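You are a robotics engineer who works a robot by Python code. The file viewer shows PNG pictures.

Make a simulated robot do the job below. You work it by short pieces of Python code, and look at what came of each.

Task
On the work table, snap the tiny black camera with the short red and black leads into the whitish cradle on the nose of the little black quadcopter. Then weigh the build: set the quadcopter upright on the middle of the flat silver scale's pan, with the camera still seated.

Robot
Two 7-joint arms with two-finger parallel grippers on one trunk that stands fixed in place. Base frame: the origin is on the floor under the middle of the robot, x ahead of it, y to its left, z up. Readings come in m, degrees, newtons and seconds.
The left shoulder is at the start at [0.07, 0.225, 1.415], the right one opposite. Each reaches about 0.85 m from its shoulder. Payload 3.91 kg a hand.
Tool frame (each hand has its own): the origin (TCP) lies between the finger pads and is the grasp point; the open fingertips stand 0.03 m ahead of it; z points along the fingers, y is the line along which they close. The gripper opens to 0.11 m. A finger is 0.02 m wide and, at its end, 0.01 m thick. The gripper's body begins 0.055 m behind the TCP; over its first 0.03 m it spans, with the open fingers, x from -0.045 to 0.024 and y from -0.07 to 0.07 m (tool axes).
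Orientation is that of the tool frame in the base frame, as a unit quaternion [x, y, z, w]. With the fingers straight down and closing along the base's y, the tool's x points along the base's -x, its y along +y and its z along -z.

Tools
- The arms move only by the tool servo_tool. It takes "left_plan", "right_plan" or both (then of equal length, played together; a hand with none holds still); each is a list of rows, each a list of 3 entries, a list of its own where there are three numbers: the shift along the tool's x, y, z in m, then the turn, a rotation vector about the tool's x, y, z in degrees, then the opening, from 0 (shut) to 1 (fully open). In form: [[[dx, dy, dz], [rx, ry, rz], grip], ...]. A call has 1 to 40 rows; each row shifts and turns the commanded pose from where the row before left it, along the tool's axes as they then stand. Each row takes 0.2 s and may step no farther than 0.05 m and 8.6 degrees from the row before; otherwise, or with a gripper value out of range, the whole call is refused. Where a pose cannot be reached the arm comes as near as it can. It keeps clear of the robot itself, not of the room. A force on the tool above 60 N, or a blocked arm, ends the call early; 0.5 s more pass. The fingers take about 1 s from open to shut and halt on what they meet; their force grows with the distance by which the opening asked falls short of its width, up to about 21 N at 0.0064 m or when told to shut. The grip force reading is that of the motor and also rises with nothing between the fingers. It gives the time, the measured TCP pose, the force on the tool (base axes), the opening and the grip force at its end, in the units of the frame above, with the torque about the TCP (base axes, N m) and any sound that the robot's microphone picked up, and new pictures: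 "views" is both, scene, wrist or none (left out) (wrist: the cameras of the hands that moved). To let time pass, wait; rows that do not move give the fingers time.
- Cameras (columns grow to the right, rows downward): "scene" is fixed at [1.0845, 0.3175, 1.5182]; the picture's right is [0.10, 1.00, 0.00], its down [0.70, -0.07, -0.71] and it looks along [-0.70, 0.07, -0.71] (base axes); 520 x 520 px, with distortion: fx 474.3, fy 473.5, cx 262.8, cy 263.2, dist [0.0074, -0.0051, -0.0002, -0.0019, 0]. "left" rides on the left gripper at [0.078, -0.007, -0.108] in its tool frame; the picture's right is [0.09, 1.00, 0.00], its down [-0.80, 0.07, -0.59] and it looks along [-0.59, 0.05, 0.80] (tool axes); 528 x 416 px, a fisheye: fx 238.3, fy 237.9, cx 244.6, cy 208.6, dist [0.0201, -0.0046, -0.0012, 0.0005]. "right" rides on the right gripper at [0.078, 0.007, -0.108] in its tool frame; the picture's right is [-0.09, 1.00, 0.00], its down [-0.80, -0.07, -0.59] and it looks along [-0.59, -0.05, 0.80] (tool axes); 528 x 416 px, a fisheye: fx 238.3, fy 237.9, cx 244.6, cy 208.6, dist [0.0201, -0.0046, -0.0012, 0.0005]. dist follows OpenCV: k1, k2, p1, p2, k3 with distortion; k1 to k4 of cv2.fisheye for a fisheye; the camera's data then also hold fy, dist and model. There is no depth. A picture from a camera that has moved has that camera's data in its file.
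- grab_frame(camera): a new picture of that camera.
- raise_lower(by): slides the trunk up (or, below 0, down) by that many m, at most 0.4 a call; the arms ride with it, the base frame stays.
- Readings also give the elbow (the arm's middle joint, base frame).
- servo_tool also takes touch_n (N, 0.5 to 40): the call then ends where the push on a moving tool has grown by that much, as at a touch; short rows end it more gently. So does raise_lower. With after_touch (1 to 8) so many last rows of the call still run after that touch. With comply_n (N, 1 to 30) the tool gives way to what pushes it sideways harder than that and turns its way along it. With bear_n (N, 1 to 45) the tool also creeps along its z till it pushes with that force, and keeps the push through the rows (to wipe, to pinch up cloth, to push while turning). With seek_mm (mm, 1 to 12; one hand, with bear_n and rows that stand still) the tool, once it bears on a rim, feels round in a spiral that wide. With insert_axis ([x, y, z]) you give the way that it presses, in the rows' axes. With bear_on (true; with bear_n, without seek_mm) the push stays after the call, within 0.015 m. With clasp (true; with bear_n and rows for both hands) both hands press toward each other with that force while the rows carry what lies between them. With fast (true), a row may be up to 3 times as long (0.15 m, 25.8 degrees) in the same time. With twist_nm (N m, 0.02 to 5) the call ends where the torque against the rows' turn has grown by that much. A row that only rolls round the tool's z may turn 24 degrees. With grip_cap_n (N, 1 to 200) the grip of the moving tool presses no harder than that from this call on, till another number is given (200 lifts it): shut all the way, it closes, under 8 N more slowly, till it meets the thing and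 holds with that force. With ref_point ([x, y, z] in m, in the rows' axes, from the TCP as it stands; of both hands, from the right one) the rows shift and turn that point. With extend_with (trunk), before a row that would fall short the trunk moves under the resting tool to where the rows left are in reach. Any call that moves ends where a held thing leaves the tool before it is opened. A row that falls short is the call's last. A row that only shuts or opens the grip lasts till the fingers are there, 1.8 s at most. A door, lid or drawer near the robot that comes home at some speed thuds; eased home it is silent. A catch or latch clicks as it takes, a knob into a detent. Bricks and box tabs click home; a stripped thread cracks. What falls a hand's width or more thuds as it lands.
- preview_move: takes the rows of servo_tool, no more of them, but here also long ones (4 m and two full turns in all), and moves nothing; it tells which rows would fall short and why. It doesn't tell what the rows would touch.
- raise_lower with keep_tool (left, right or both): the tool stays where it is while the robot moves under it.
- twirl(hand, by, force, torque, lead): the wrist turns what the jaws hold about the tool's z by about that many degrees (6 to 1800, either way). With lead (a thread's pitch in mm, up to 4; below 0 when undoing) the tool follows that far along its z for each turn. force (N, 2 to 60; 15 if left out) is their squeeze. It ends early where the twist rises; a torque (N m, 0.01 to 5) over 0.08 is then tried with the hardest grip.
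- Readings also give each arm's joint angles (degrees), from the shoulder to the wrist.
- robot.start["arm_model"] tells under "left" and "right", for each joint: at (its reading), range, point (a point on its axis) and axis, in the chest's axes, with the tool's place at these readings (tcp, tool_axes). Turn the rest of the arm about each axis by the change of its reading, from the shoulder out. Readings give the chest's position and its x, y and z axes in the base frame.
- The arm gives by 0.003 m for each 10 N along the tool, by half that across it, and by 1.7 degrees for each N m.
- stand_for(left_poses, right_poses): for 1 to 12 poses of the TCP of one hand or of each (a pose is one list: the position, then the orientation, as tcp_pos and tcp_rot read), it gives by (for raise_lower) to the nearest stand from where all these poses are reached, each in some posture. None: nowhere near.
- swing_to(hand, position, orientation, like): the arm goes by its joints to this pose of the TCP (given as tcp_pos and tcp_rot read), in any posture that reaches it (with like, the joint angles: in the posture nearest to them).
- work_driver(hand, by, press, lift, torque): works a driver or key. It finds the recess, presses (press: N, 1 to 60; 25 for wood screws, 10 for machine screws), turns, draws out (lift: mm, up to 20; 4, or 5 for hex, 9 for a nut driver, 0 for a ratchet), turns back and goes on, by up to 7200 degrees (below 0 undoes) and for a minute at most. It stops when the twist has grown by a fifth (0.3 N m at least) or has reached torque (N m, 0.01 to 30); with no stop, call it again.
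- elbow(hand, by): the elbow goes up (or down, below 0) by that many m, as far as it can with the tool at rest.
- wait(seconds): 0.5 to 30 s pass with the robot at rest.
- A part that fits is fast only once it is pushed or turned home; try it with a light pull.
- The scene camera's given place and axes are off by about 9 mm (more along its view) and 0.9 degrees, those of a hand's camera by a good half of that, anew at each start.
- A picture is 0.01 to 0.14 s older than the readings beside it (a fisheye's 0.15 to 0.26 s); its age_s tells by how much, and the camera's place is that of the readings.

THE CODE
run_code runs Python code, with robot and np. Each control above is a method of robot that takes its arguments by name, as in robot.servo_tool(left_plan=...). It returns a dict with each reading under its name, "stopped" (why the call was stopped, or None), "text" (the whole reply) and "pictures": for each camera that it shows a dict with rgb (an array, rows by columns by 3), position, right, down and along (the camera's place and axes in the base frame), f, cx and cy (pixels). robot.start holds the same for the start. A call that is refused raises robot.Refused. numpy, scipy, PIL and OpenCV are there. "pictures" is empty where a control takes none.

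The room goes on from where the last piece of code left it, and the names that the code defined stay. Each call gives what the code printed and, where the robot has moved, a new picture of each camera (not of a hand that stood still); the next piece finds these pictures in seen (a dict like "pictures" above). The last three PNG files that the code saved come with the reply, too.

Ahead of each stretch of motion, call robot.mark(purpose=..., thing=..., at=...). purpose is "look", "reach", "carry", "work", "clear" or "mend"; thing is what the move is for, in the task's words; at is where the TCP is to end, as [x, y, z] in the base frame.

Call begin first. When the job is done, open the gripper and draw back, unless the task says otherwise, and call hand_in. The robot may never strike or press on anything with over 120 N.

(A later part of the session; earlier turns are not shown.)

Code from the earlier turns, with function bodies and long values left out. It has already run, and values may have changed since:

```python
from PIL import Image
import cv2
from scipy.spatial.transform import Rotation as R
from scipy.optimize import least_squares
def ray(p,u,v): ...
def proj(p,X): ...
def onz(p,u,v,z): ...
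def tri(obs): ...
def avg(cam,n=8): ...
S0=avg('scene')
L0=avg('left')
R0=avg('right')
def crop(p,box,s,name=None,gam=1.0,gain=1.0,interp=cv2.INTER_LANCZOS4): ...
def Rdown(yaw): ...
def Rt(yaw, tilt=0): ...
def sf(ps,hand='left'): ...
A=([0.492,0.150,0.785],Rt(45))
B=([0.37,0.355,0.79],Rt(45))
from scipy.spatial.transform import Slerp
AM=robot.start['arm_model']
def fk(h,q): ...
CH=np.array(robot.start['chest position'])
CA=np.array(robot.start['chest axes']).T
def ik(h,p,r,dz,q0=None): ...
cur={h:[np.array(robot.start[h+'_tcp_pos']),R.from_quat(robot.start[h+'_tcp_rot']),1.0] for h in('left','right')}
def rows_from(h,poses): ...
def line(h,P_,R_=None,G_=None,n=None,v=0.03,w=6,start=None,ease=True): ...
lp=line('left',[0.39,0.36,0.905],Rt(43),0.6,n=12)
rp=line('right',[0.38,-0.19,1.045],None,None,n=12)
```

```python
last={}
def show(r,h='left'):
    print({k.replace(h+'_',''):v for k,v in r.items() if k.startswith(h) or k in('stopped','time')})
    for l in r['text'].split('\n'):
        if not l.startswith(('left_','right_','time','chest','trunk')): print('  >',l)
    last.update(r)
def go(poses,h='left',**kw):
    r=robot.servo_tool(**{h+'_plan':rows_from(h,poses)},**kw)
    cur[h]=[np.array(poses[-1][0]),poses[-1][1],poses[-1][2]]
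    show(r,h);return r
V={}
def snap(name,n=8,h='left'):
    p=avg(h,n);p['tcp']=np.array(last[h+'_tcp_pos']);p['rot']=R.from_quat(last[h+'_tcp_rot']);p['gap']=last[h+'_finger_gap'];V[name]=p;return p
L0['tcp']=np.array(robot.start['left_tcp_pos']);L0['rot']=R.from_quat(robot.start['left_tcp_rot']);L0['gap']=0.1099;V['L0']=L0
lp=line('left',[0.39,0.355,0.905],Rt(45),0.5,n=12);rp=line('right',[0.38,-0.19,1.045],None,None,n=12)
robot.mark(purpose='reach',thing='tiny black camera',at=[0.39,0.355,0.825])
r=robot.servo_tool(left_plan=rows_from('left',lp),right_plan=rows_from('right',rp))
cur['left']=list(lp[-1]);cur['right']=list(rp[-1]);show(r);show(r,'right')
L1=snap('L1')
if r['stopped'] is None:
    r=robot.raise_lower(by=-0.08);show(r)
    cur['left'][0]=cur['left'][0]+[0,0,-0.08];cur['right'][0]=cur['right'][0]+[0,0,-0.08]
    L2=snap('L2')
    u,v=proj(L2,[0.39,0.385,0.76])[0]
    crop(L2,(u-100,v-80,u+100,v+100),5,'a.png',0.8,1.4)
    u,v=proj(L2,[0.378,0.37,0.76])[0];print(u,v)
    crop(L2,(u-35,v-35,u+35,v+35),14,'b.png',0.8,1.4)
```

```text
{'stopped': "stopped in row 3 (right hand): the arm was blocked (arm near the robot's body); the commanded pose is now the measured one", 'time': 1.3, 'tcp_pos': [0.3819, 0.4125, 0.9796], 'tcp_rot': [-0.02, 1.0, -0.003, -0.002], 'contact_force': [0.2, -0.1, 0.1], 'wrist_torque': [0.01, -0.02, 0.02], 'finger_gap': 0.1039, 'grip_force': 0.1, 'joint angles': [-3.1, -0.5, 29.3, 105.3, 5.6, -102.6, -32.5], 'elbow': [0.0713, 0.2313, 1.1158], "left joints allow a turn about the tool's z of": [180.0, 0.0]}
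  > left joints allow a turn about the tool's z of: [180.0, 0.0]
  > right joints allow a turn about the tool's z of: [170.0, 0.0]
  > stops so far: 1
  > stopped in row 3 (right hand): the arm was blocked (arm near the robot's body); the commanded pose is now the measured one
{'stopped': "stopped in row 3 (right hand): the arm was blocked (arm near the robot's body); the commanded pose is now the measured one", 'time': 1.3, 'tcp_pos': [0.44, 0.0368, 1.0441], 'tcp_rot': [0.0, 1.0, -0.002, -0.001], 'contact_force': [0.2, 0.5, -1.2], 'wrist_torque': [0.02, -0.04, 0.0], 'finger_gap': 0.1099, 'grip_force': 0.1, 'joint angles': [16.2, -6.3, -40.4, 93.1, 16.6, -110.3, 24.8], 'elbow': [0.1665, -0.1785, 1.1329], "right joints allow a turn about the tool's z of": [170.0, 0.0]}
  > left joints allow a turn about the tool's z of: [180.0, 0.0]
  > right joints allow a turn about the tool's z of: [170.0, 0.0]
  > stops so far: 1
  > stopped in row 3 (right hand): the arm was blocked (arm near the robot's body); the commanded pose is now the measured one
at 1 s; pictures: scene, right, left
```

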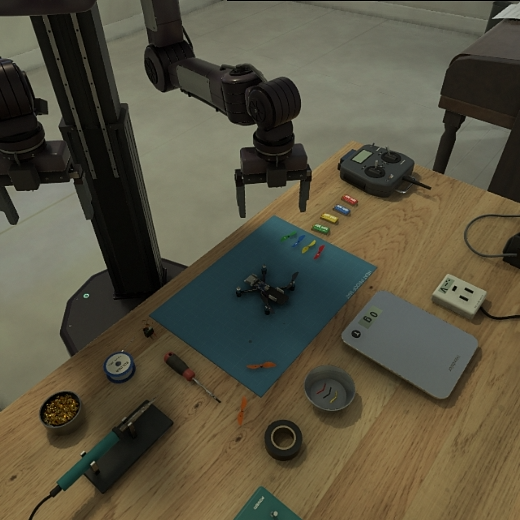

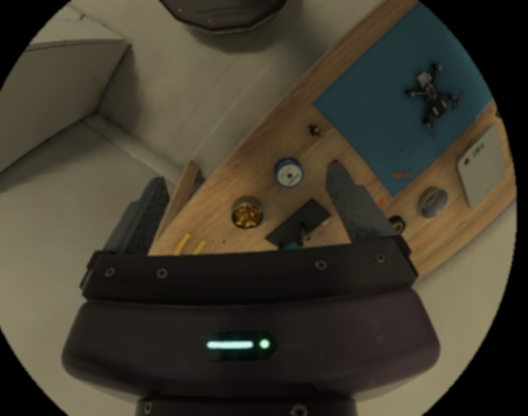

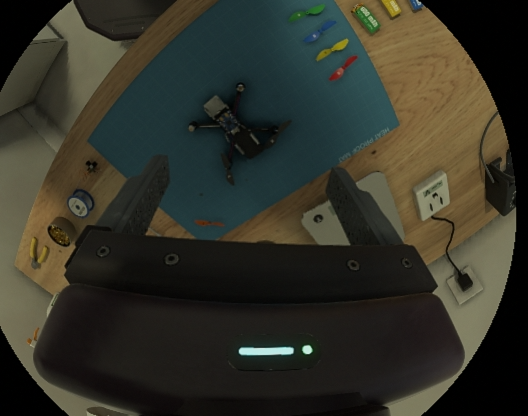

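```python
def sync(h='left',g=None):
    cur[h]=[np.array(last[h+'_tcp_pos']),R.from_quat(last[h+'_tcp_rot']),cur[h][2] if g is None else g]
sync('left',0.1039/0.11);sync('right',1.0)
def path(h,P_,R_,G_,n,fxy=lambda s:s,fz=lambda s:s,fr=lambda s:s,fg=lambda s:s,arc=0):
    p,r,g=cur[h];P_=np.array(P_,float);R_=r if R_ is None else R_;G_=g if G_ is None else G_
    sl=Slerp([0,1],R.concatenate([r,R_]));out=[]
    for i in range(1,n+1):
        s=i/n;s=min(1.0,0.4*s+0.6*(3*s*s-2*s**3))
        out.append((p+(P_-p)*np.array([fxy(s),fxy(s),fz(s)])+[0,0,arc*np.sin(np.pi*s)],sl(min(1,max(0,fr(s)))),g+(G_-g)*fg(s)))
    return out
eo=lambda s:1-(1-s)**2
lp=path('left',[0.39,0.355,0.895],Rt(45),0.5,12,fz=eo,fr=lambda s:max(0,(s-0.12)/0.88)**1.2,fxy=lambda s:s**1.5)
rp=path('right',[0.47,-0.17,1.02],Rt(0,20),None,12,fz=eo,fr=eo,fxy=lambda s:s**1.3)
rp=[(p+[0.04*np.sin(np.pi*eo((i+1)/12))*min(1,(i+1)/3),0,0],r_,g) for i,(p,r_,g) in enumerate(rp)]
for h,pp in(('left',lp),('right',rp)):
    q=last[h+'_joint angles']
    for p,r_,g in pp:
        q,e,el=ik(h,p,r_,0,q);print(h,p.round(3),q,e)
print(robot.preview_move(left_plan=rows_from('left',lp))['text'])
print(robot.preview_move(right_plan=rows_from('right',rp))['text'])
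```

```text
left [0.382 0.412 0.972] [  -2.   -0.   29.  103.    6. -101.  -32.] 0.0
left [0.382 0.41  0.962] [ -3.  -1.  29. 102.   6. -99. -32.] 0.0
left [0.383 0.408 0.95 ] [ -3.  -1.  28. 100.   7. -98. -31.] 0.0
left [0.383 0.404 0.938] [ -3.  -1.  27.  99.   9. -96. -28.] 0.0
left [0.384 0.398 0.926] [ -4.  -1.  26.  97.  11. -94. -25.] 0.0
left [0.385 0.392 0.916] [ -4.  -1.  25.  96.  14. -92. -21.] 0.0
left [0.386 0.385 0.908] [ -4.  -2.  23.  95.  17. -91. -17.] 0.0
left [0.387 0.378 0.902] [ -4.  -2.  22.  94.  20. -90. -13.] 0.0
left [0.388 0.371 0.898] [ -4.  -2.  20.  94.  23. -89.  -9.] 0.0
left [0.389 0.364 0.896] [ -4.  -2.  19.  93.  25. -88.  -6.] 0.0
left [0.389 0.359 0.895] [ -4.  -2.  18.  93.  27. -88.  -3.] 0.0
left [0.39  0.355 0.895] [ -4.  -2.  17.  93.  29. -88.  -1.] 0.0
right [0.447 0.033 1.042] [  17.   -6.  -40.   92.   16. -108.   25.] 0.0
right [0.464 0.025 1.039] [  17.   -5.  -39.   91.   16. -105.   24.] 0.0
right [0.483 0.012 1.036] [  18.   -4.  -37.   90.   15. -102.   23.] 0.0
right [ 0.485 -0.004  1.032] [ 16.  -2. -37.  93.  15. -99.  22.] 0.0
right [ 0.484 -0.024  1.029] [ 14.   2. -36.  97.  15. -97.  22.] 0.0
right [ 0.48  -0.047  1.026] [ 10.   5. -35. 101.  15. -95.  21.] 0.0
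right [ 0.476 -0.071  1.024] [  7.   7. -33. 104.  14. -92.  19.] 0.0
right [ 0.473 -0.096  1.022] [  3.   9. -29. 108.  14. -90.  17.] 0.0
right [ 0.47  -0.12   1.021] [  0.   9. -25. 110.  13. -89.  14.] 0.0
right [ 0.469 -0.141  1.02 ] [ -2.   8. -21. 111.  12. -88.  10.] 0.0
right [ 0.469 -0.158  1.02 ] [ -4.   7. -17. 112.  11. -87.   7.] 0.0
right [ 0.47 -0.17  1.02] [ -5.   6. -14. 112.  10. -87.   5.] 0.0
every row is in reach
every row is in reach
at 1 s; pictures: scene
```

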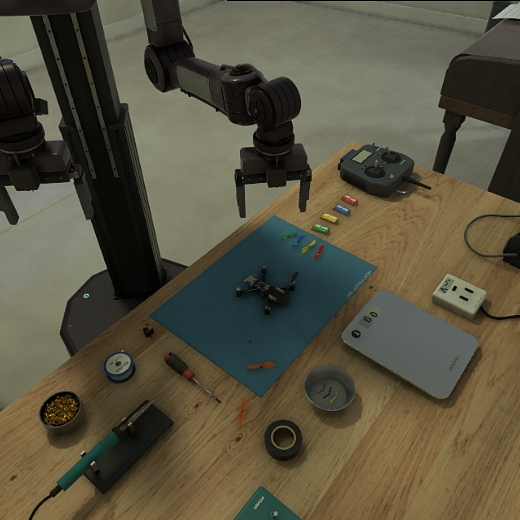

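```python
robot.mark(purpose='reach',thing='tiny black camera',at=[0.39,0.355,0.825])
r=robot.servo_tool(left_plan=rows_from('left',lp),right_plan=rows_from('right',rp))
cur['left']=list(lp[-1]);cur['right']=list(rp[-1]);show(r);show(r,'right')
L1=snap('L1')
if r['stopped'] is None:
    r=robot.raise_lower(by=-0.07);show(r)
    cur['left'][0]=cur['left'][0]+[0,0,-0.07];cur['right'][0]=cur['right'][0]+[0,0,-0.07]
    L2=snap('L2')
    u,v=proj(L2,[0.39,0.385,0.76])[0]
    crop(L2,(u-100,v-80,u+100,v+100),5,'a.png',0.8,1.4)
    u,v=proj(L2,[0.378,0.37,0.76])[0];print(u,v)
    crop(L2,(u-35,v-35,u+35,v+35),14,'b.png',0.8,1.4)
```

```text
{'stopped': None, 'time': 5.0, 'tcp_pos': [0.3877, 0.3551, 0.8966], 'tcp_rot': [-0.382, 0.924, 0.0, 0.003], 'contact_force': [0.1, 0.0, 0.0], 'wrist_torque': [0.04, -0.01, -0.01], 'finger_gap': 0.0539, 'grip_force': 0.1, 'joint angles': [-5.8, -2.5, 17.0, 95.2, 27.2, -88.3, 0.5], 'elbow': [0.0591, 0.2176, 1.1144], "left joints allow a turn about the tool's z of": [270.0, -230.0]}
  > left joints allow a turn about the tool's z of: [270.0, -230.0]
  > right joints allow a turn about the tool's z of: [230.0, -250.0]
  > stops so far: 1
{'stopped': None, 'time': 5.0, 'tcp_pos': [0.4697, -0.1723, 1.0219], 'tcp_rot': [-0.002, 0.985, 0.004, 0.175], 'contact_force': [-0.9, 0.0, -0.3], 'wrist_torque': [-0.01, 0.01, 0.0], 'finger_gap': 0.1099, 'grip_force': 0.1, 'joint angles': [-5.8, 5.3, -13.0, 113.6, 10.3, -87.0, 3.5], 'elbow': [0.0601, -0.2487, 1.1129], "right joints allow a turn about the tool's z of": [230.0, -250.0]}
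  > left joints allow a turn about the tool's z of: [270.0, -230.0]
  > right joints allow a turn about the tool's z of: [230.0, -250.0]
  > stops so far: 1
{'stopped': None, 'time': 6.4, 'tcp_pos': [0.3877, 0.3546, 0.8279], 'tcp_rot': [-0.382, 0.924, 0.0, 0.003], 'contact_force': [-0.3, -0.3, 1.1], 'wrist_torque': [-0.02, 0.0, -0.03], 'finger_gap': 0.0539, 'grip_force': 0.1, 'joint angles': [-5.8, -2.4, 16.8, 95.3, 27.9, -88.5, 0.0], 'elbow': [0.0581, 0.2159, 1.0424]}
  > stops so far: 1
265.74859308714855 164.78326271050275
at 6 s; pictures: scene, right, left, a.png, b.png
```

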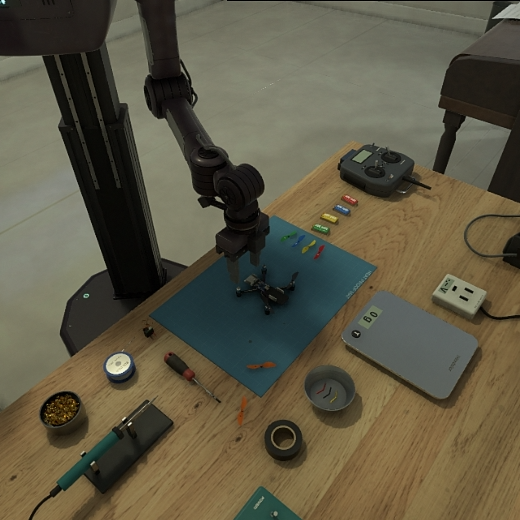

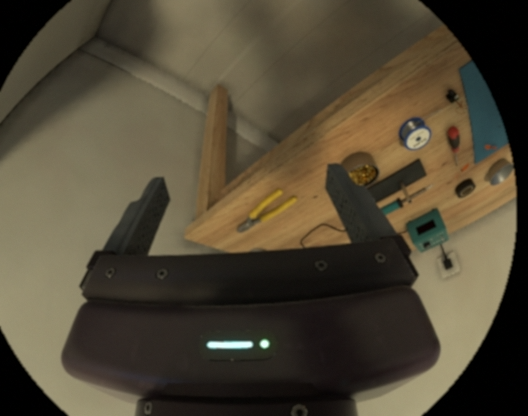

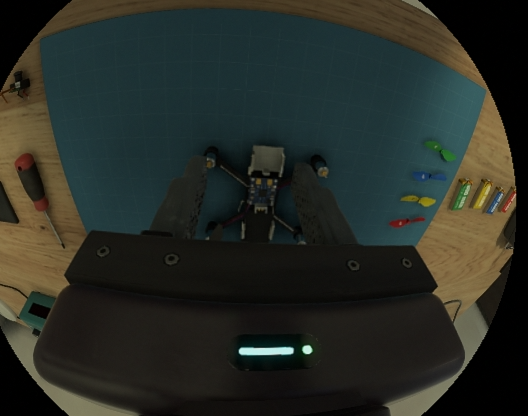

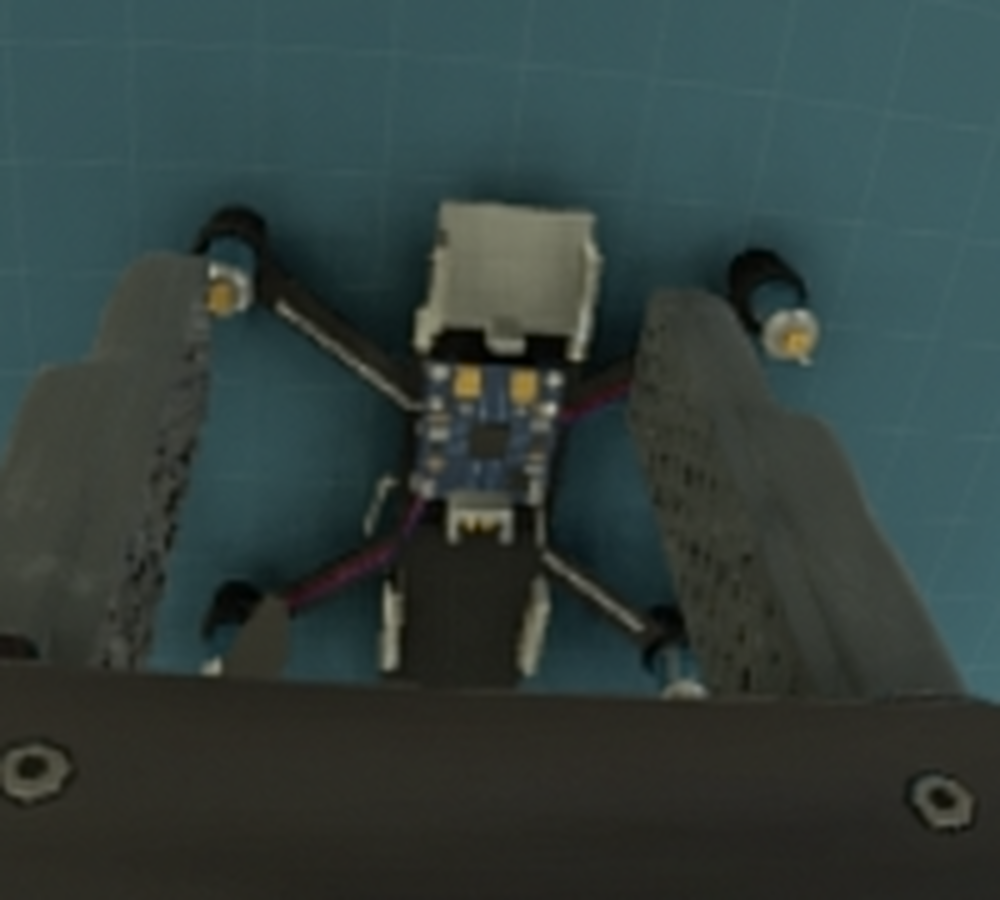

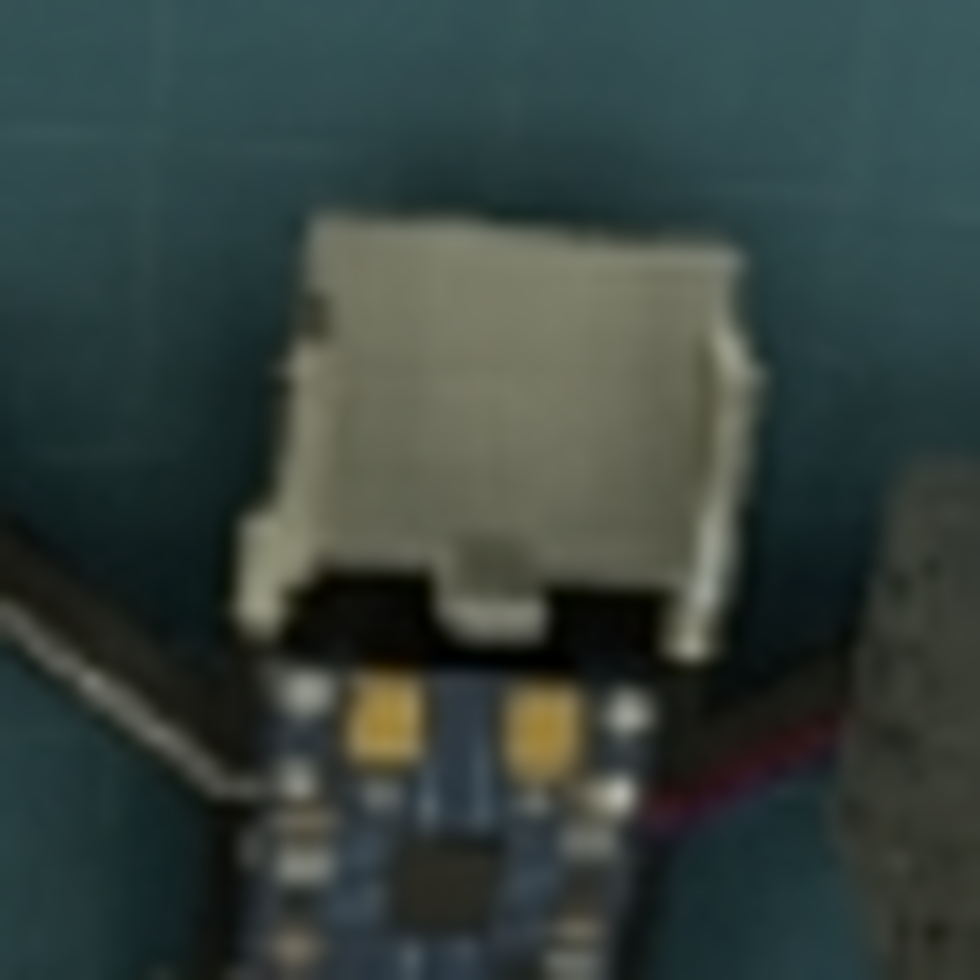

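```python
u,v=proj(L1,[0.40,0.395,0.76])[0];print(u,v)
crop(L1,(u-75,v-70,u+75,v+70),7,'a.png',0.8,1.4)
a=crop(L2,(0,60,50,110),14,None,0.6,1.6)
u,v=proj(L1,[0.492,0.15,0.76])[0];print(u,v)
b=crop(L1,(max(u-25,0),v-25,max(u-25,0)+50,v+25),14,None,0.6,1.6)
Image.fromarray(np.hstack([a,b])).save('b.png')
crop(L1,(0,0,528,300),2.5,'c.png',0.8,1.3)
S2=avg('scene');R2=snap('R2',h='right')
```

```text
258.41281229731925 162.75556508263597
59.76293274453454 73.80242453153227
at 6 s; pictures: a.png, b.png, c.png
```

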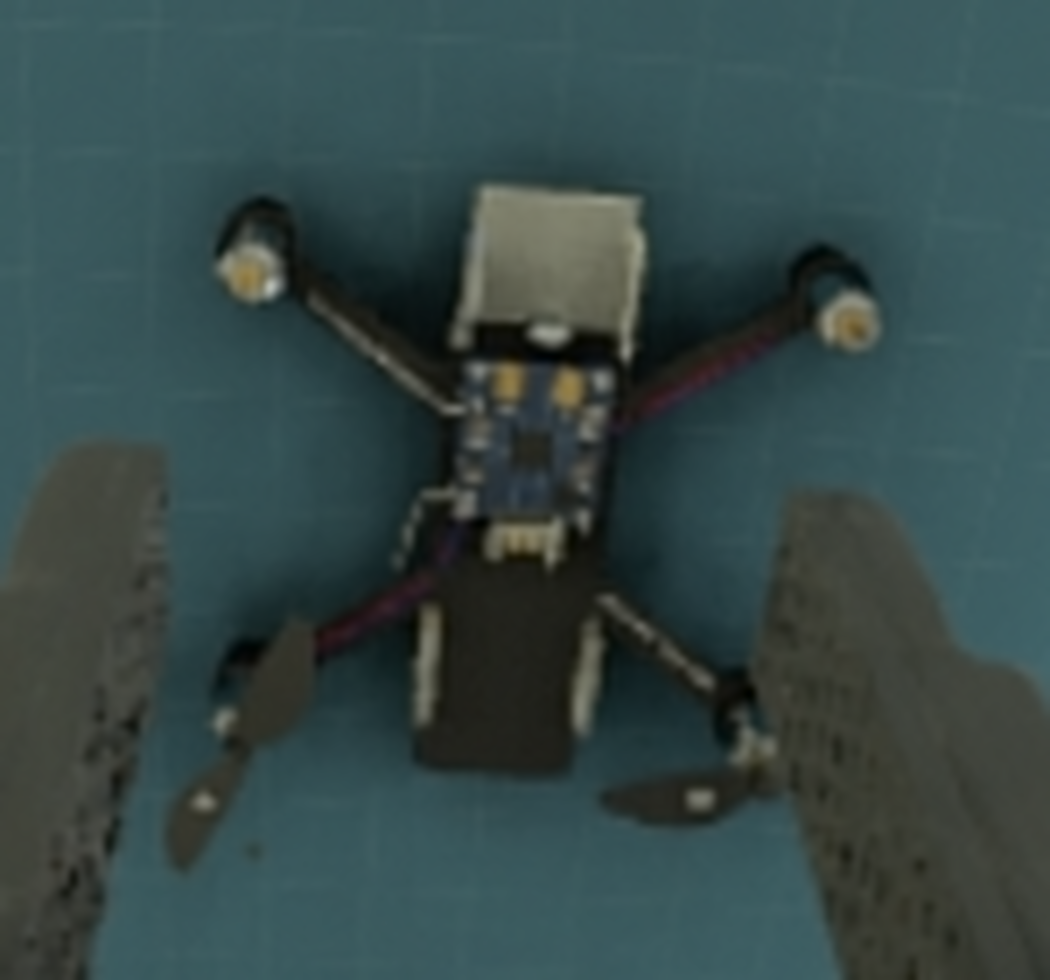

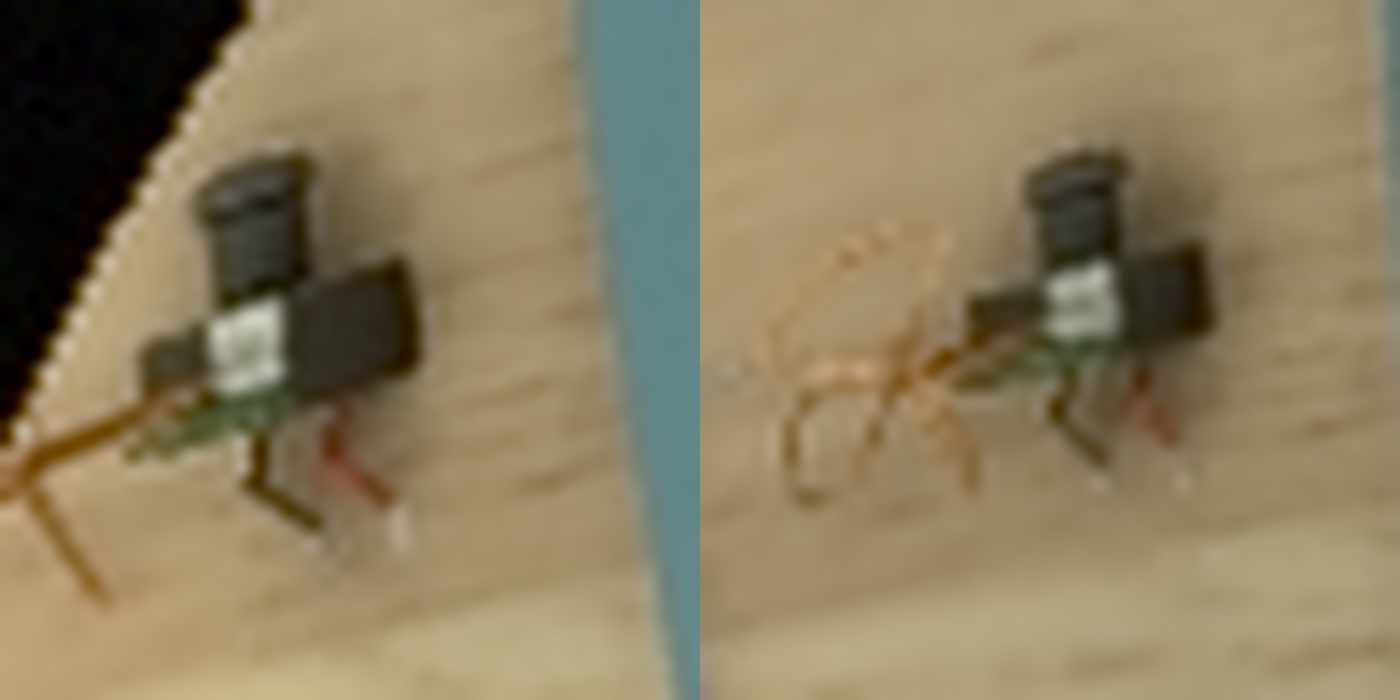

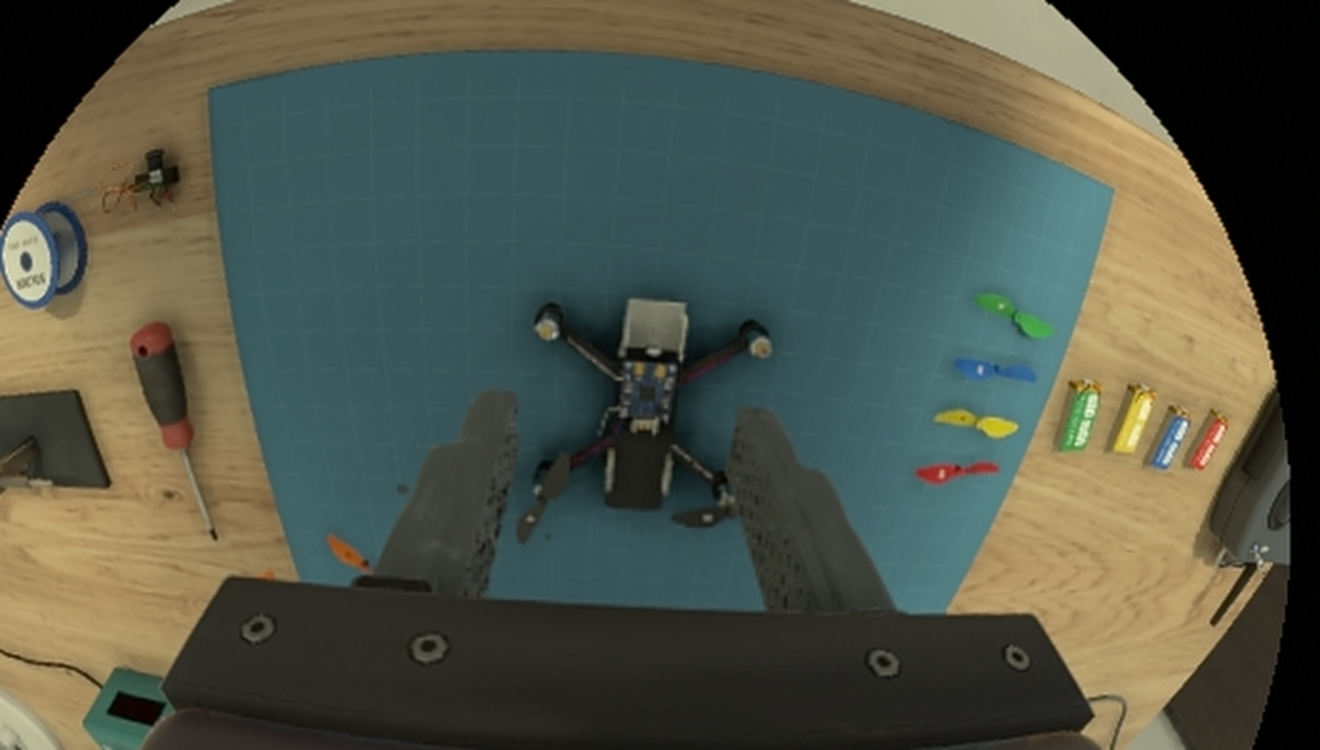

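```python
def rect(p,z,x0,x1,y0,y1,res):
    xs=np.arange(x0,x1,res);ys=np.arange(y0,y1,res)
    Y,X=np.meshgrid(ys,xs)
    uv=proj(p,np.stack([X.ravel(),Y.ravel(),np.full(X.size,z)],1)).reshape(*X.shape,2).astype(np.float32)
    im=cv2.remap(p['rgb'].astype(np.float32),uv[...,0],uv[...,1],cv2.INTER_CUBIC)
    return im,uv
ims=[np.clip(rect(p,0.75,0.15,0.7,0.0,0.7,0.001)[0]*1.5,0,255).astype(np.uint8) for p in (S0,L0,L1,L2)]
Image.fromarray(np.vstack([np.hstack(ims[:2]),np.hstack(ims[2:])])).save('a.png')
for p in (L0,L1,L2):
    print(p['rot'].inv().apply(p['position']-p['tcp']),p['rot'].inv().apply(np.array([p['right'],p['down'],p['along']])).round(4).tolist())
```

```text
[ 0.07841723 -0.00691723 -0.10852977] [[0.0871, 0.9963, -0.0015], [-0.8013, 0.0691, -0.5942], [-0.5919, 0.0529, 0.8042]]
[ 0.078096   -0.00636378 -0.10782044] [[0.0889, 0.9961, -0.0016], [-0.8015, 0.0705, -0.5939], [-0.5914, 0.054, 0.8045]]
[ 0.07937133 -0.00692982 -0.10722621] [[0.0883, 0.9961, -0.0012], [-0.8015, 0.0704, -0.5938], [-0.5914, 0.0535, 0.8047]]
at 6 s; pictures: a.png
```

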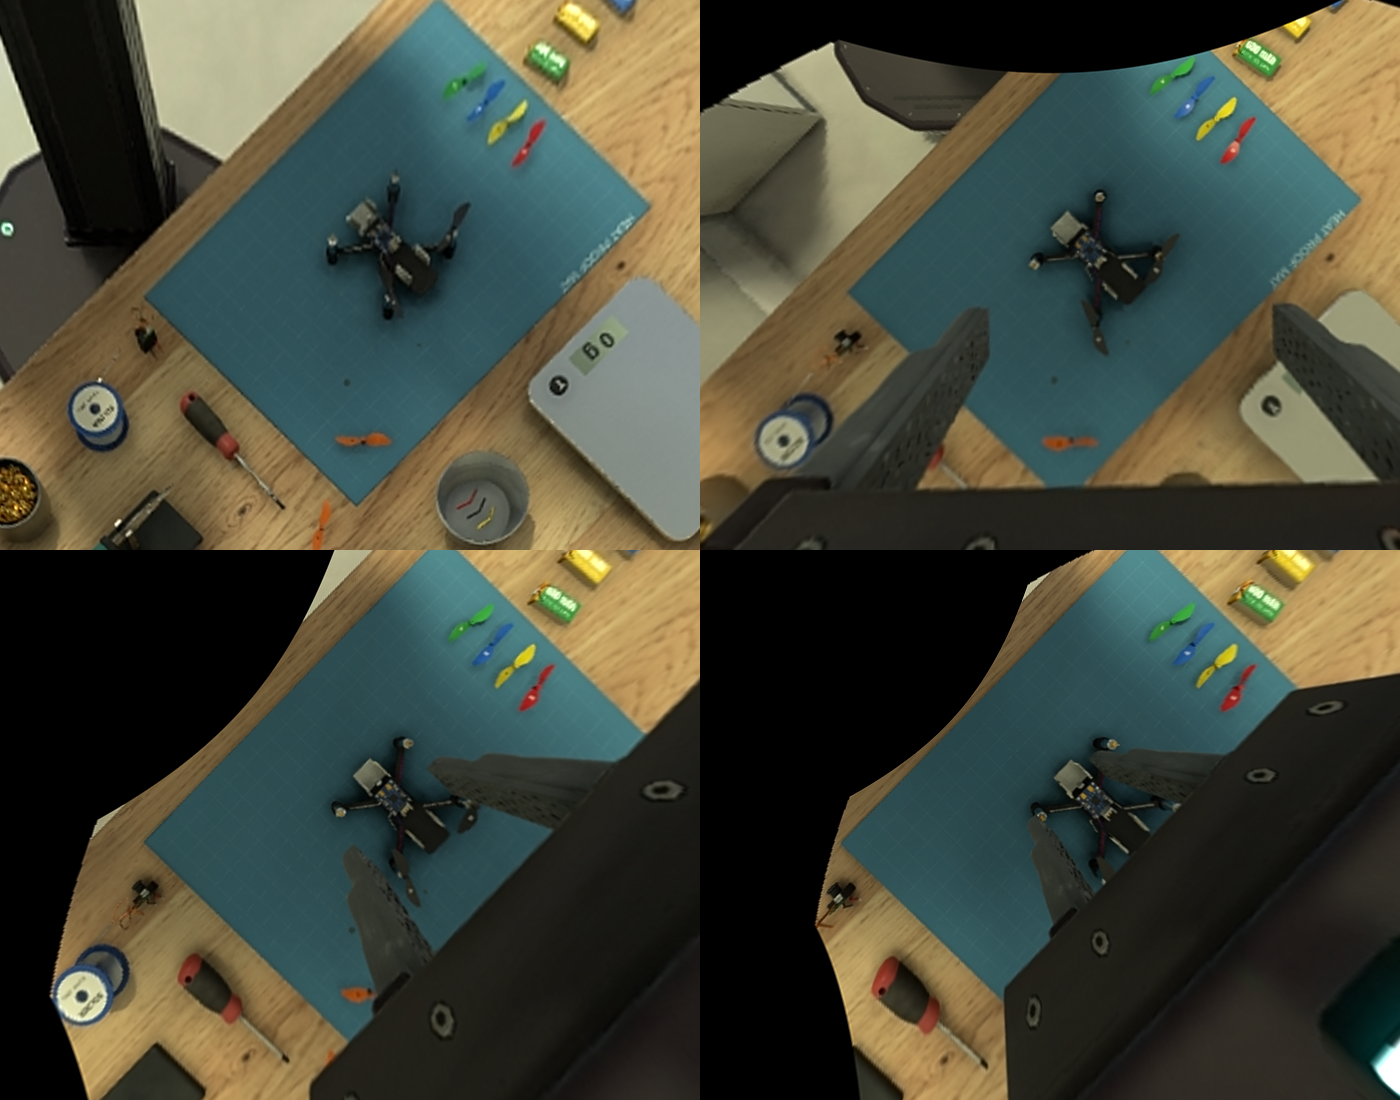

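```python
print([robot.grab_frame(camera='left')['pictures']['left']['position'] for i in range(3)],L2['position'])
print(robot.grab_frame(camera='left')['text'])
def hp(p):
    g=p['rgb'].astype(np.float32).mean(2)
    a=cv2.GaussianBlur(g,(0,0),0.7);b=cv2.GaussianBlur(g,(0,0),2.2)
    return (a-b)/(b+5)
def rectm(p,img,O,ang,z,a0,a1,b0,b1,res):
    ea=np.array([np.cos(np.radians(ang)),np.sin(np.radians(ang)),0]);eb=np.array([-ea[1],ea[0],0])
    B_,A_=np.meshgrid(np.arange(b0,b1,res),np.arange(a0,a1,res))
    X=np.array([O[0],O[1],z])+A_.reshape(-1,1)*ea+B_.reshape(-1,1)*eb
    uv=proj(p,X).reshape(*A_.shape,2).astype(np.float32)
    return cv2.remap(img.astype(np.float32),uv[...,0],uv[...,1],cv2.INTER_CUBIC)
ims=[np.clip(128+rectm(p,hp(p),(0.444,0.147),45,0.751,-0.02,0.32,-0.02,0.44,0.0006)*4000,0,255).astype(np.uint8) for p in (S0,L0,L1,L2)]
Image.fromarray(np.vstack([np.hstack(ims[:2]),np.hstack(ims[2:])])).save('a.png')
```

```text
[array([0.3358, 0.2934, 0.9347]), array([0.3358, 0.2934, 0.9347]), array([0.3358, 0.2934, 0.9347])] [0.3358 0.2934 0.9347]
taken
at 6 s; pictures: a.png
```

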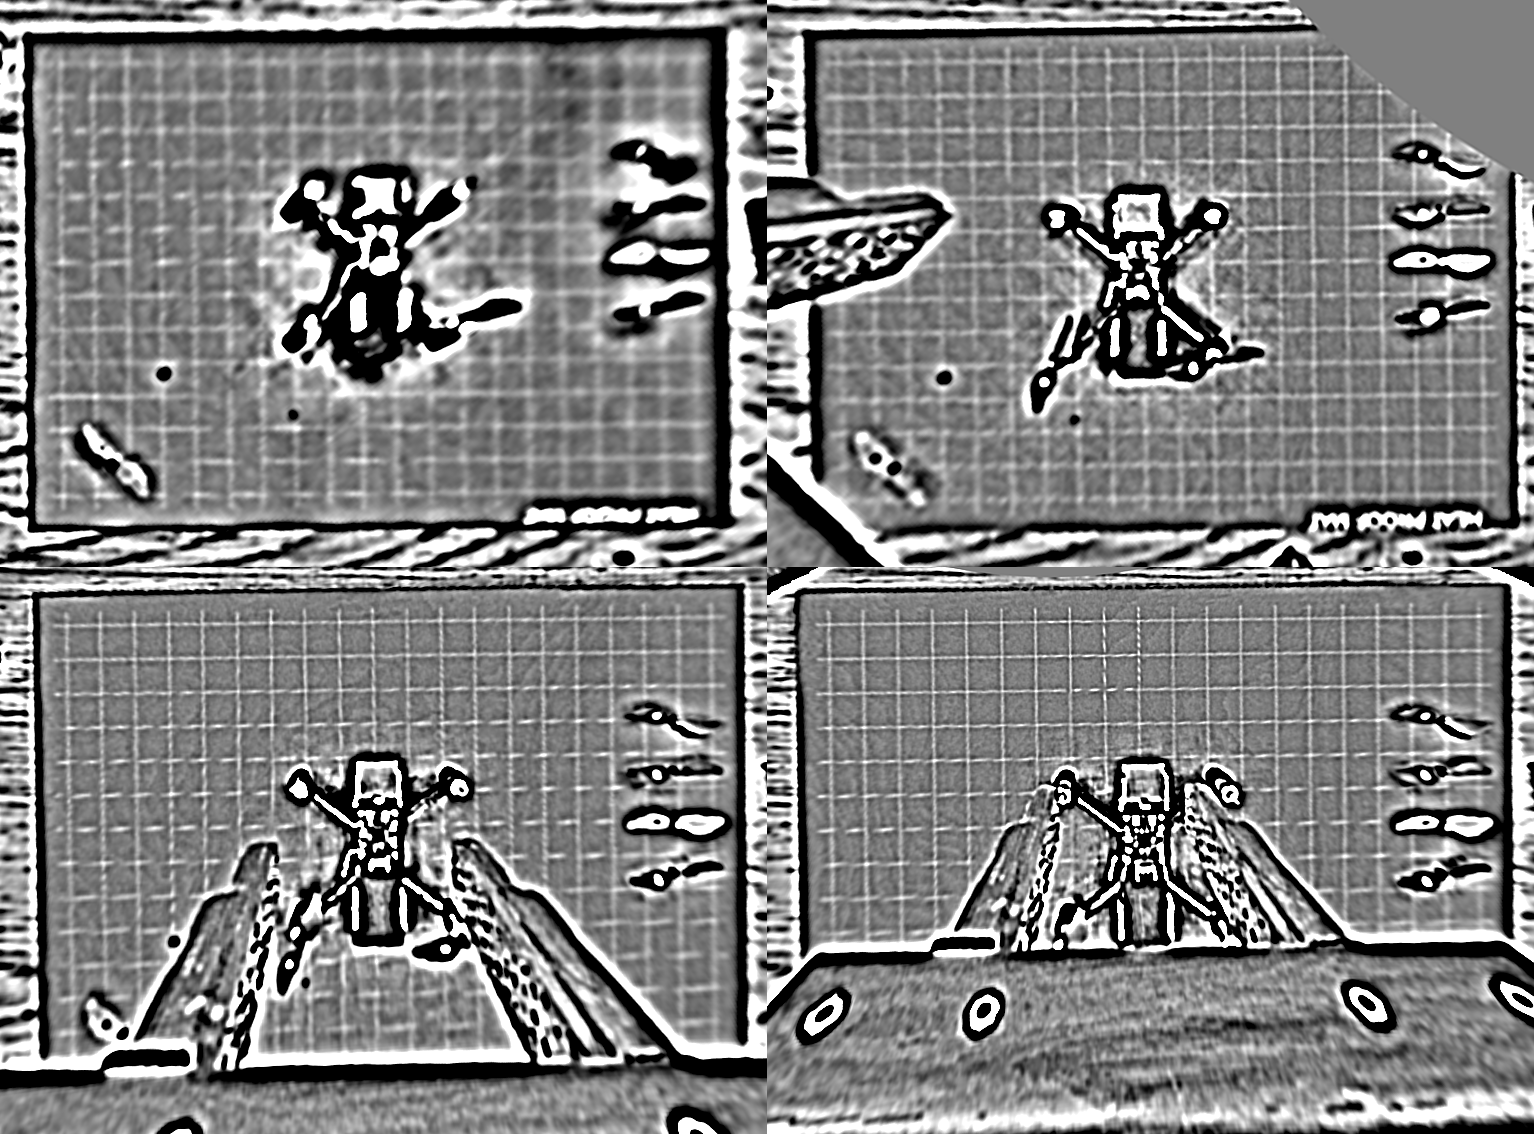

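```python
from scipy.ndimage import map_coordinates
def withpose(p,pos,Rm):
    q=dict(p);q['position']=np.array(pos);q['right']=Rm[:,0];q['down']=Rm[:,1];q['along']=Rm[:,2];return q
def camR(p): return R.from_matrix(np.array([p['right'],p['down'],p['along']]).T).as_matrix()
MO=np.array([0.444,0.147,0.751]);MR=R.from_euler('z',45.3,degrees=True).as_matrix()
def tomat(p): return withpose(p,MR.T@(p['position']-MO),MR.T@camR(p))
def matmask(p):
    im=cv2.GaussianBlur(p['rgb'].astype(np.float32),(0,0),0.7)
    m=(im[...,2]>im[...,0]*1.45)&(im[...,1]>im[...,0]*1.4)&(im[...,2]<im[...,1]*1.3)&(im[...,2]>im[...,1]*0.95)&(im[...,1]>18)
    return cv2.erode(m.astype(np.uint8),np.ones((7,7),np.uint8))
def samp(img,uv,order=1): return map_coordinates(img,[uv[:,1],uv[:,0]],order=order,mode='constant')
segs=[((0.02*i,0.02*j+0.01),0) for i in range(1,15) for j in range(1,20)]+[((0.02*i+0.01,0.02*j),1) for i in range(1,14) for j in range(1,21)]
def fitgrid(q,rngs=(0.009,0.005,0.003,0.002),verbose=True):
    H=hp(q);M=matmask(q).astype(np.float32)
    for rg in rngs:
        offs=np.linspace(-rg,rg,41);al=np.linspace(-0.008,0.008,17);obs=[]
        for (a,b),ax in segs:
            O_,A_=np.meshgrid(offs,al)
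            X=np.stack([a+(O_ if ax==0 else A_).ravel(),b+(A_ if ax==0 else O_).ravel(),np.zeros(O_.size)],1)
            uv=proj(q,X)
            if samp(M,uv,0).min()<0.5: continue
            pr=samp(H,uv).reshape(O_.shape).mean(0);k=pr.argmax()
            if k<3 or k>37 or pr[k]<0.003: continue
            c=np.polyfit(offs[k-3:k+4],pr[k-3:k+4],2);o=np.clip(-c[1]/2/c[0],offs[k-1],offs[k+1])
            X0=np.array([a,b,0.]);X0[ax]+=o
            obs.append((camR(q).T@(X0-q['position']),ax,(a,b)[ax]))
        D=np.array([o[0] for o in obs]);AX=np.array([o[1] for o in obs]);T=np.array([o[2] for o in obs]);R0_=camR(q);p0=q['position']
        dist=np.linalg.norm(D,axis=1)
        def f(x):
            d=D@(R.from_rotvec(x[3:]).as_matrix()@R0_).T;o=p0+x[:3]
            X=o+d*(-o[2]/d[:,2])[:,None]
            return (X[np.arange(len(T)),AX]-T)/dist*q['f']
        s=least_squares(f,np.zeros(6),loss='cauchy',f_scale=1.0 if rg>0.004 else 0.25)
        q=withpose(q,p0+s.x[:3],R.from_rotvec(s.x[3:]).as_matrix()@R0_)
    if verbose: print(len(obs),'med px',np.median(np.abs(s.fun)).round(3),q['position'].round(4))
    return q
G={}
for n,p,sh in (('S0',S0,(0,0.009,0)),('L0',L0,(0,0,0)),('L1',L1,(0,0,0)),('L2',L2,(0,0,-0.002))):
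    q=tomat(p);q0=q;q=withpose(q,q['position']+sh,camR(q));G[n]=fitgrid(q)
    print(n,'shift',((G[n]['position']-q0['position'])*1000).round(1),'rot',np.degrees(R.from_matrix(camR(G[n])@camR(q0).T).as_rotvec()).round(2))
ims=[np.clip(128+rectm(p,hp(p),(0,0),0,0,-0.02,0.32,-0.02,0.44,0.0006)*4000,0,255).astype(np.uint8) for p in G.values()]
Image.fromarray(np.vstack([np.hstack(ims[:2]),np.hstack(ims[2:])])).save('a.png')
```

```text
311 med px 0.105 [ 0.577  -0.33    0.7675]
S0 shift [5.3 5.3 0.3] rot [-0.19  0.25 -0.11]
348 med px 0.107 [0.0835 0.2772 0.3369]
L0 shift [-1.2 -6.5 -5.1] rot [ 0.04 -0.59 -0.29]
278 med px 0.109 [0.0341 0.1766 0.2479]
L1 shift [ 4.5 -4.2 -5.1] rot [ 0.26 -0.32 -0.47]
233 med px 0.112 [0.0335 0.1769 0.1785]
L2 shift [ 5.6 -2.9 -5.2] rot [ 0.32 -0.25 -0.42]
at 6 s; pictures: a.png
```

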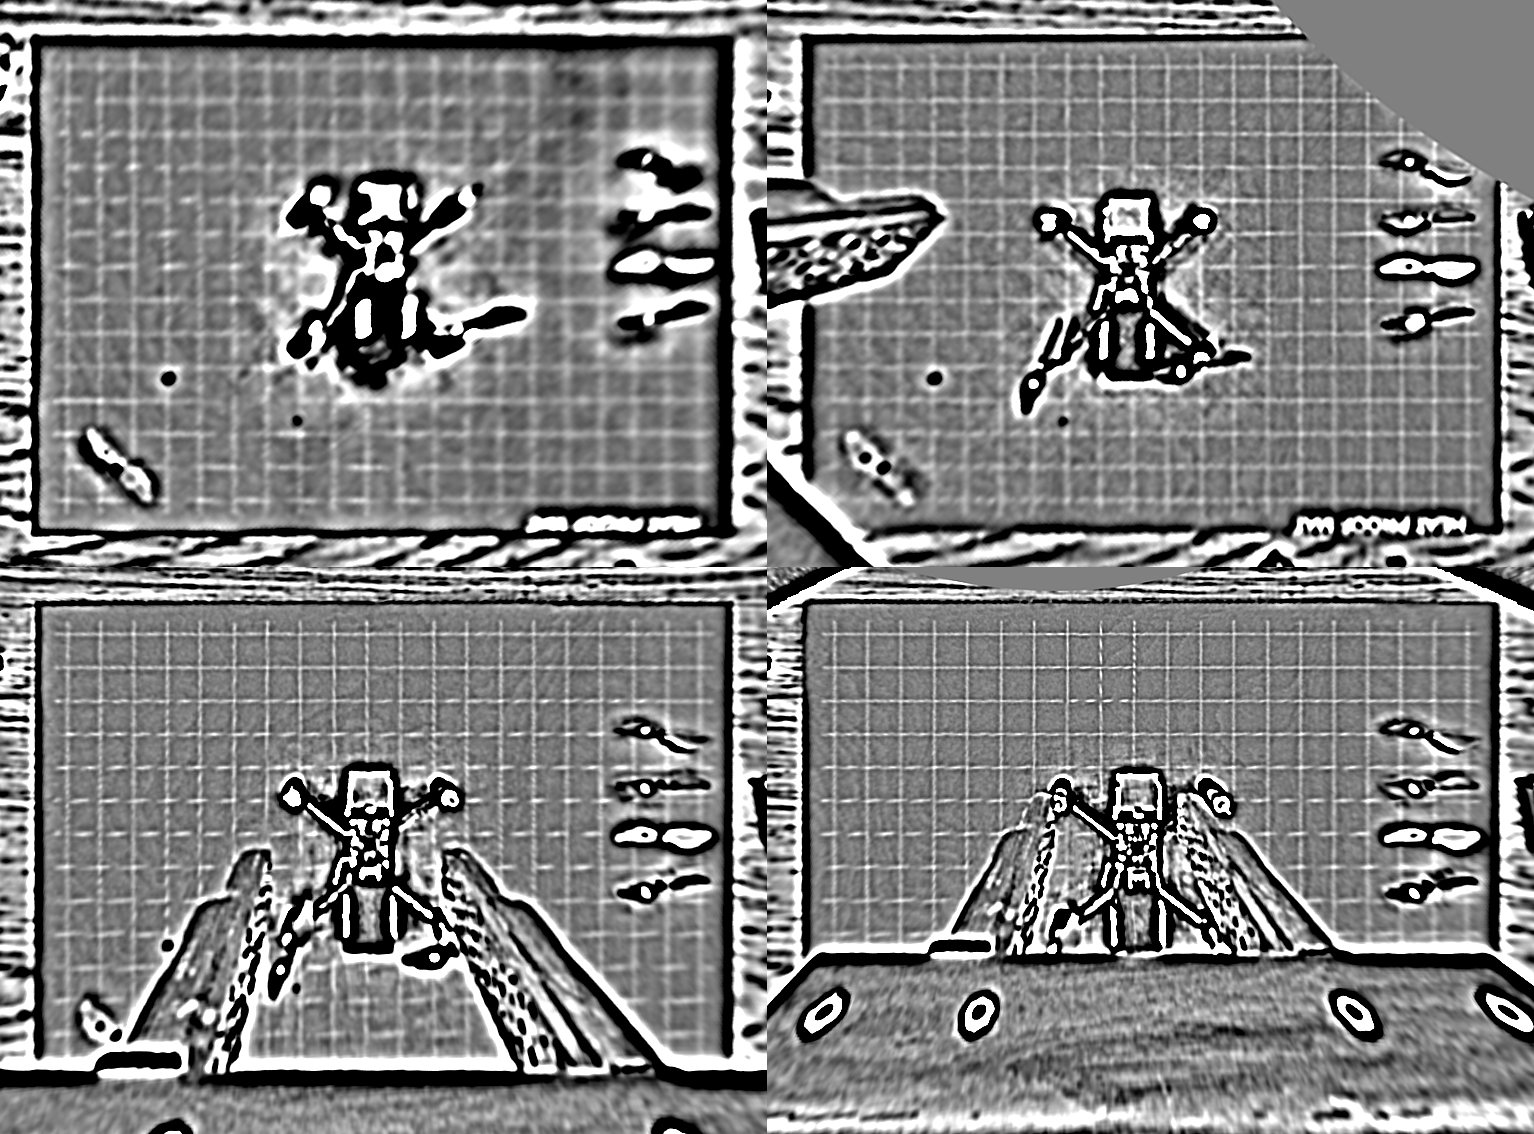

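```python
def cv(x0,y0,s): return lambda i,j:(x0+(i+.5)/s-.5,y0+(j+.5)/s-.5)
cS=cv(225,250,11);cL0=cv(192,88,20);cL1=cv(183,93,7);cL2=cv(231,130,14)
def T(name,**kw):
    X,e=tri([(G[k],*v) for k,v in kw.items()]);print(name,(X*1000).round(1),[x.tolist() for x in e]);return X
T('floor FL',S0=cS(208,342),L0=cL0(180,388),L1=cL1(478,184),L2=cL2(310,213))
T('floor FR',S0=cS(305,260),L0=cL0(430,148),L1=cL1(642,197),L2=cL2(742,250))
T('stop top',S0=cS(324,326),L1=cL1(548,334),L2=cL2(494,622))
T('cheekR rear top',L0=cL0(700,415),L1=cL1(626,360),L2=cL2(690,655))
T('cheekL rear top',L0=cL0(410,645),L1=cL1(460,346),L2=cL2(255,635))
T('cheekL front top',L0=cL0(225,465),L1=cL1(470,225),L2=cL2(295,365))
T('padL',L0=cL0(550,628),L1=cL1(509,384),L2=cL2(386,720))
T('padR',L0=cL0(650,545),L1=cL1(568,388),L2=cL2(542,733))
T('m1',S0=cS(432,182),L0=(236.4,87.4),L1=cL1(850,323))
T('m2',S0=cS(148,428),L0=(189.8,129.8),L1=cL1(250,273))
kS=cv(130,305,18);k0=cv(70,140,18);k1=cv(35,49,14);k2=cv(0,60,14)
T('hub',S0=kS(312,350),L0=k0(330,695),L1=k1(205,378),L2=k2(10,480))
T('label',S0=kS(358,420),L0=k0(425,562),L1=k1(383,305),L2=k2(248,346))
T('botFR',L1=k1(503,240),L2=k2(407,256))
T('botRR',L1=k1(517,328),L2=k2(422,368))
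T('topFL',L1=k1(268,297),L2=k2(140,348))
T('redtip',L0=k0(595,620),L1=k1(483,482),L2=k2(402,540))
a=crop(L0,(125,140,185,200),8,None,0.7,1.5);b=crop(L0,(315,150,375,210),8,None,0.7,1.5)
c=crop(L1,(165,140,225,200),8,None,0.7,1.5);d=crop(L1,(280,150,340,210),8,None,0.7,1.5)
Image.fromarray(np.vstack([np.hstack([a,b]),np.hstack([c,d])])).save('a.png')
crop(S2,(195,190,315,320),8,'b.png',0.6,1.3)
crop(S0,(220,130,330,225),9,'c.png',0.6,1.3)
```

```text
floor FL [ 98.9 188.3  12.1] [[-0.0, -0.0], [0.1, -0.1], [-0.1, 0.0], [-0.2, -0.1]]
floor FR [ 99.  213.   13.7] [[-1.5, 0.6], [0.6, 0.2], [1.0, 0.8], [1.8, 1.0]]
stop top [118.8 200.1  19.8] [[-0.1, 0.1], [0.1, 0.3], [0.1, -0.1]]
cheekR rear top [124.5 212.9  11.7] [[0.0, 0.0], [-0.1, -0.1], [0.1, 0.1]]
cheekL rear top [122.9 187.7  15.5] [[-0.0, 0.2], [-0.0, -0.1], [0.3, -0.1]]
cheekL front top [104.4 187.9  17.8] [[-0.2, 0.1], [0.3, 0.9], [-0.1, -1.1]]
padL [128.6 195.5  14.6] [[0.0, 0.1], [0.0, -0.3], [0.1, 0.2]]
padR [128.8 204.5  14.2] [[0.0, 0.1], [0.1, -0.1], [0.1, 0.0]]
m1 [111.2 243.3  21.5] [[-0.1, -0.1], [0.4, 0.3], [-0.0, -0.4]]
m2 [111.2 157.   22.2] [[0.1, -0.0], [-0.0, 0.0], [-0.0, -0.1]]
hub [ 38.2 -29.   29.3] [[0.2, -0.0], [0.1, 0.3], [-0.4, -0.0], [0.4, -0.8]]
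label [ 36.  -24.9  10.6] [[0.1, 0.0], [0.0, 0.0], [-0.2, -0.3], [0.0, 0.0]]
botFR [ 33.4 -21.7  -2.7] [[0.0, 0.1], [-0.0, -0.1]]
botRR [ 41.2 -19.2  -0.3] [[0.0, 0.1], [-0.0, -0.2]]
topFL [ 33.4 -38.5   9.5] [[0.0, 0.1], [-0.0, -0.2]]
redtip [ 53.  -24.4   0.4] [[0.4, -0.1], [-0.1, -0.5], [-0.5, 0.4]]
at 6 s; pictures: a.png, b.png, c.png
```

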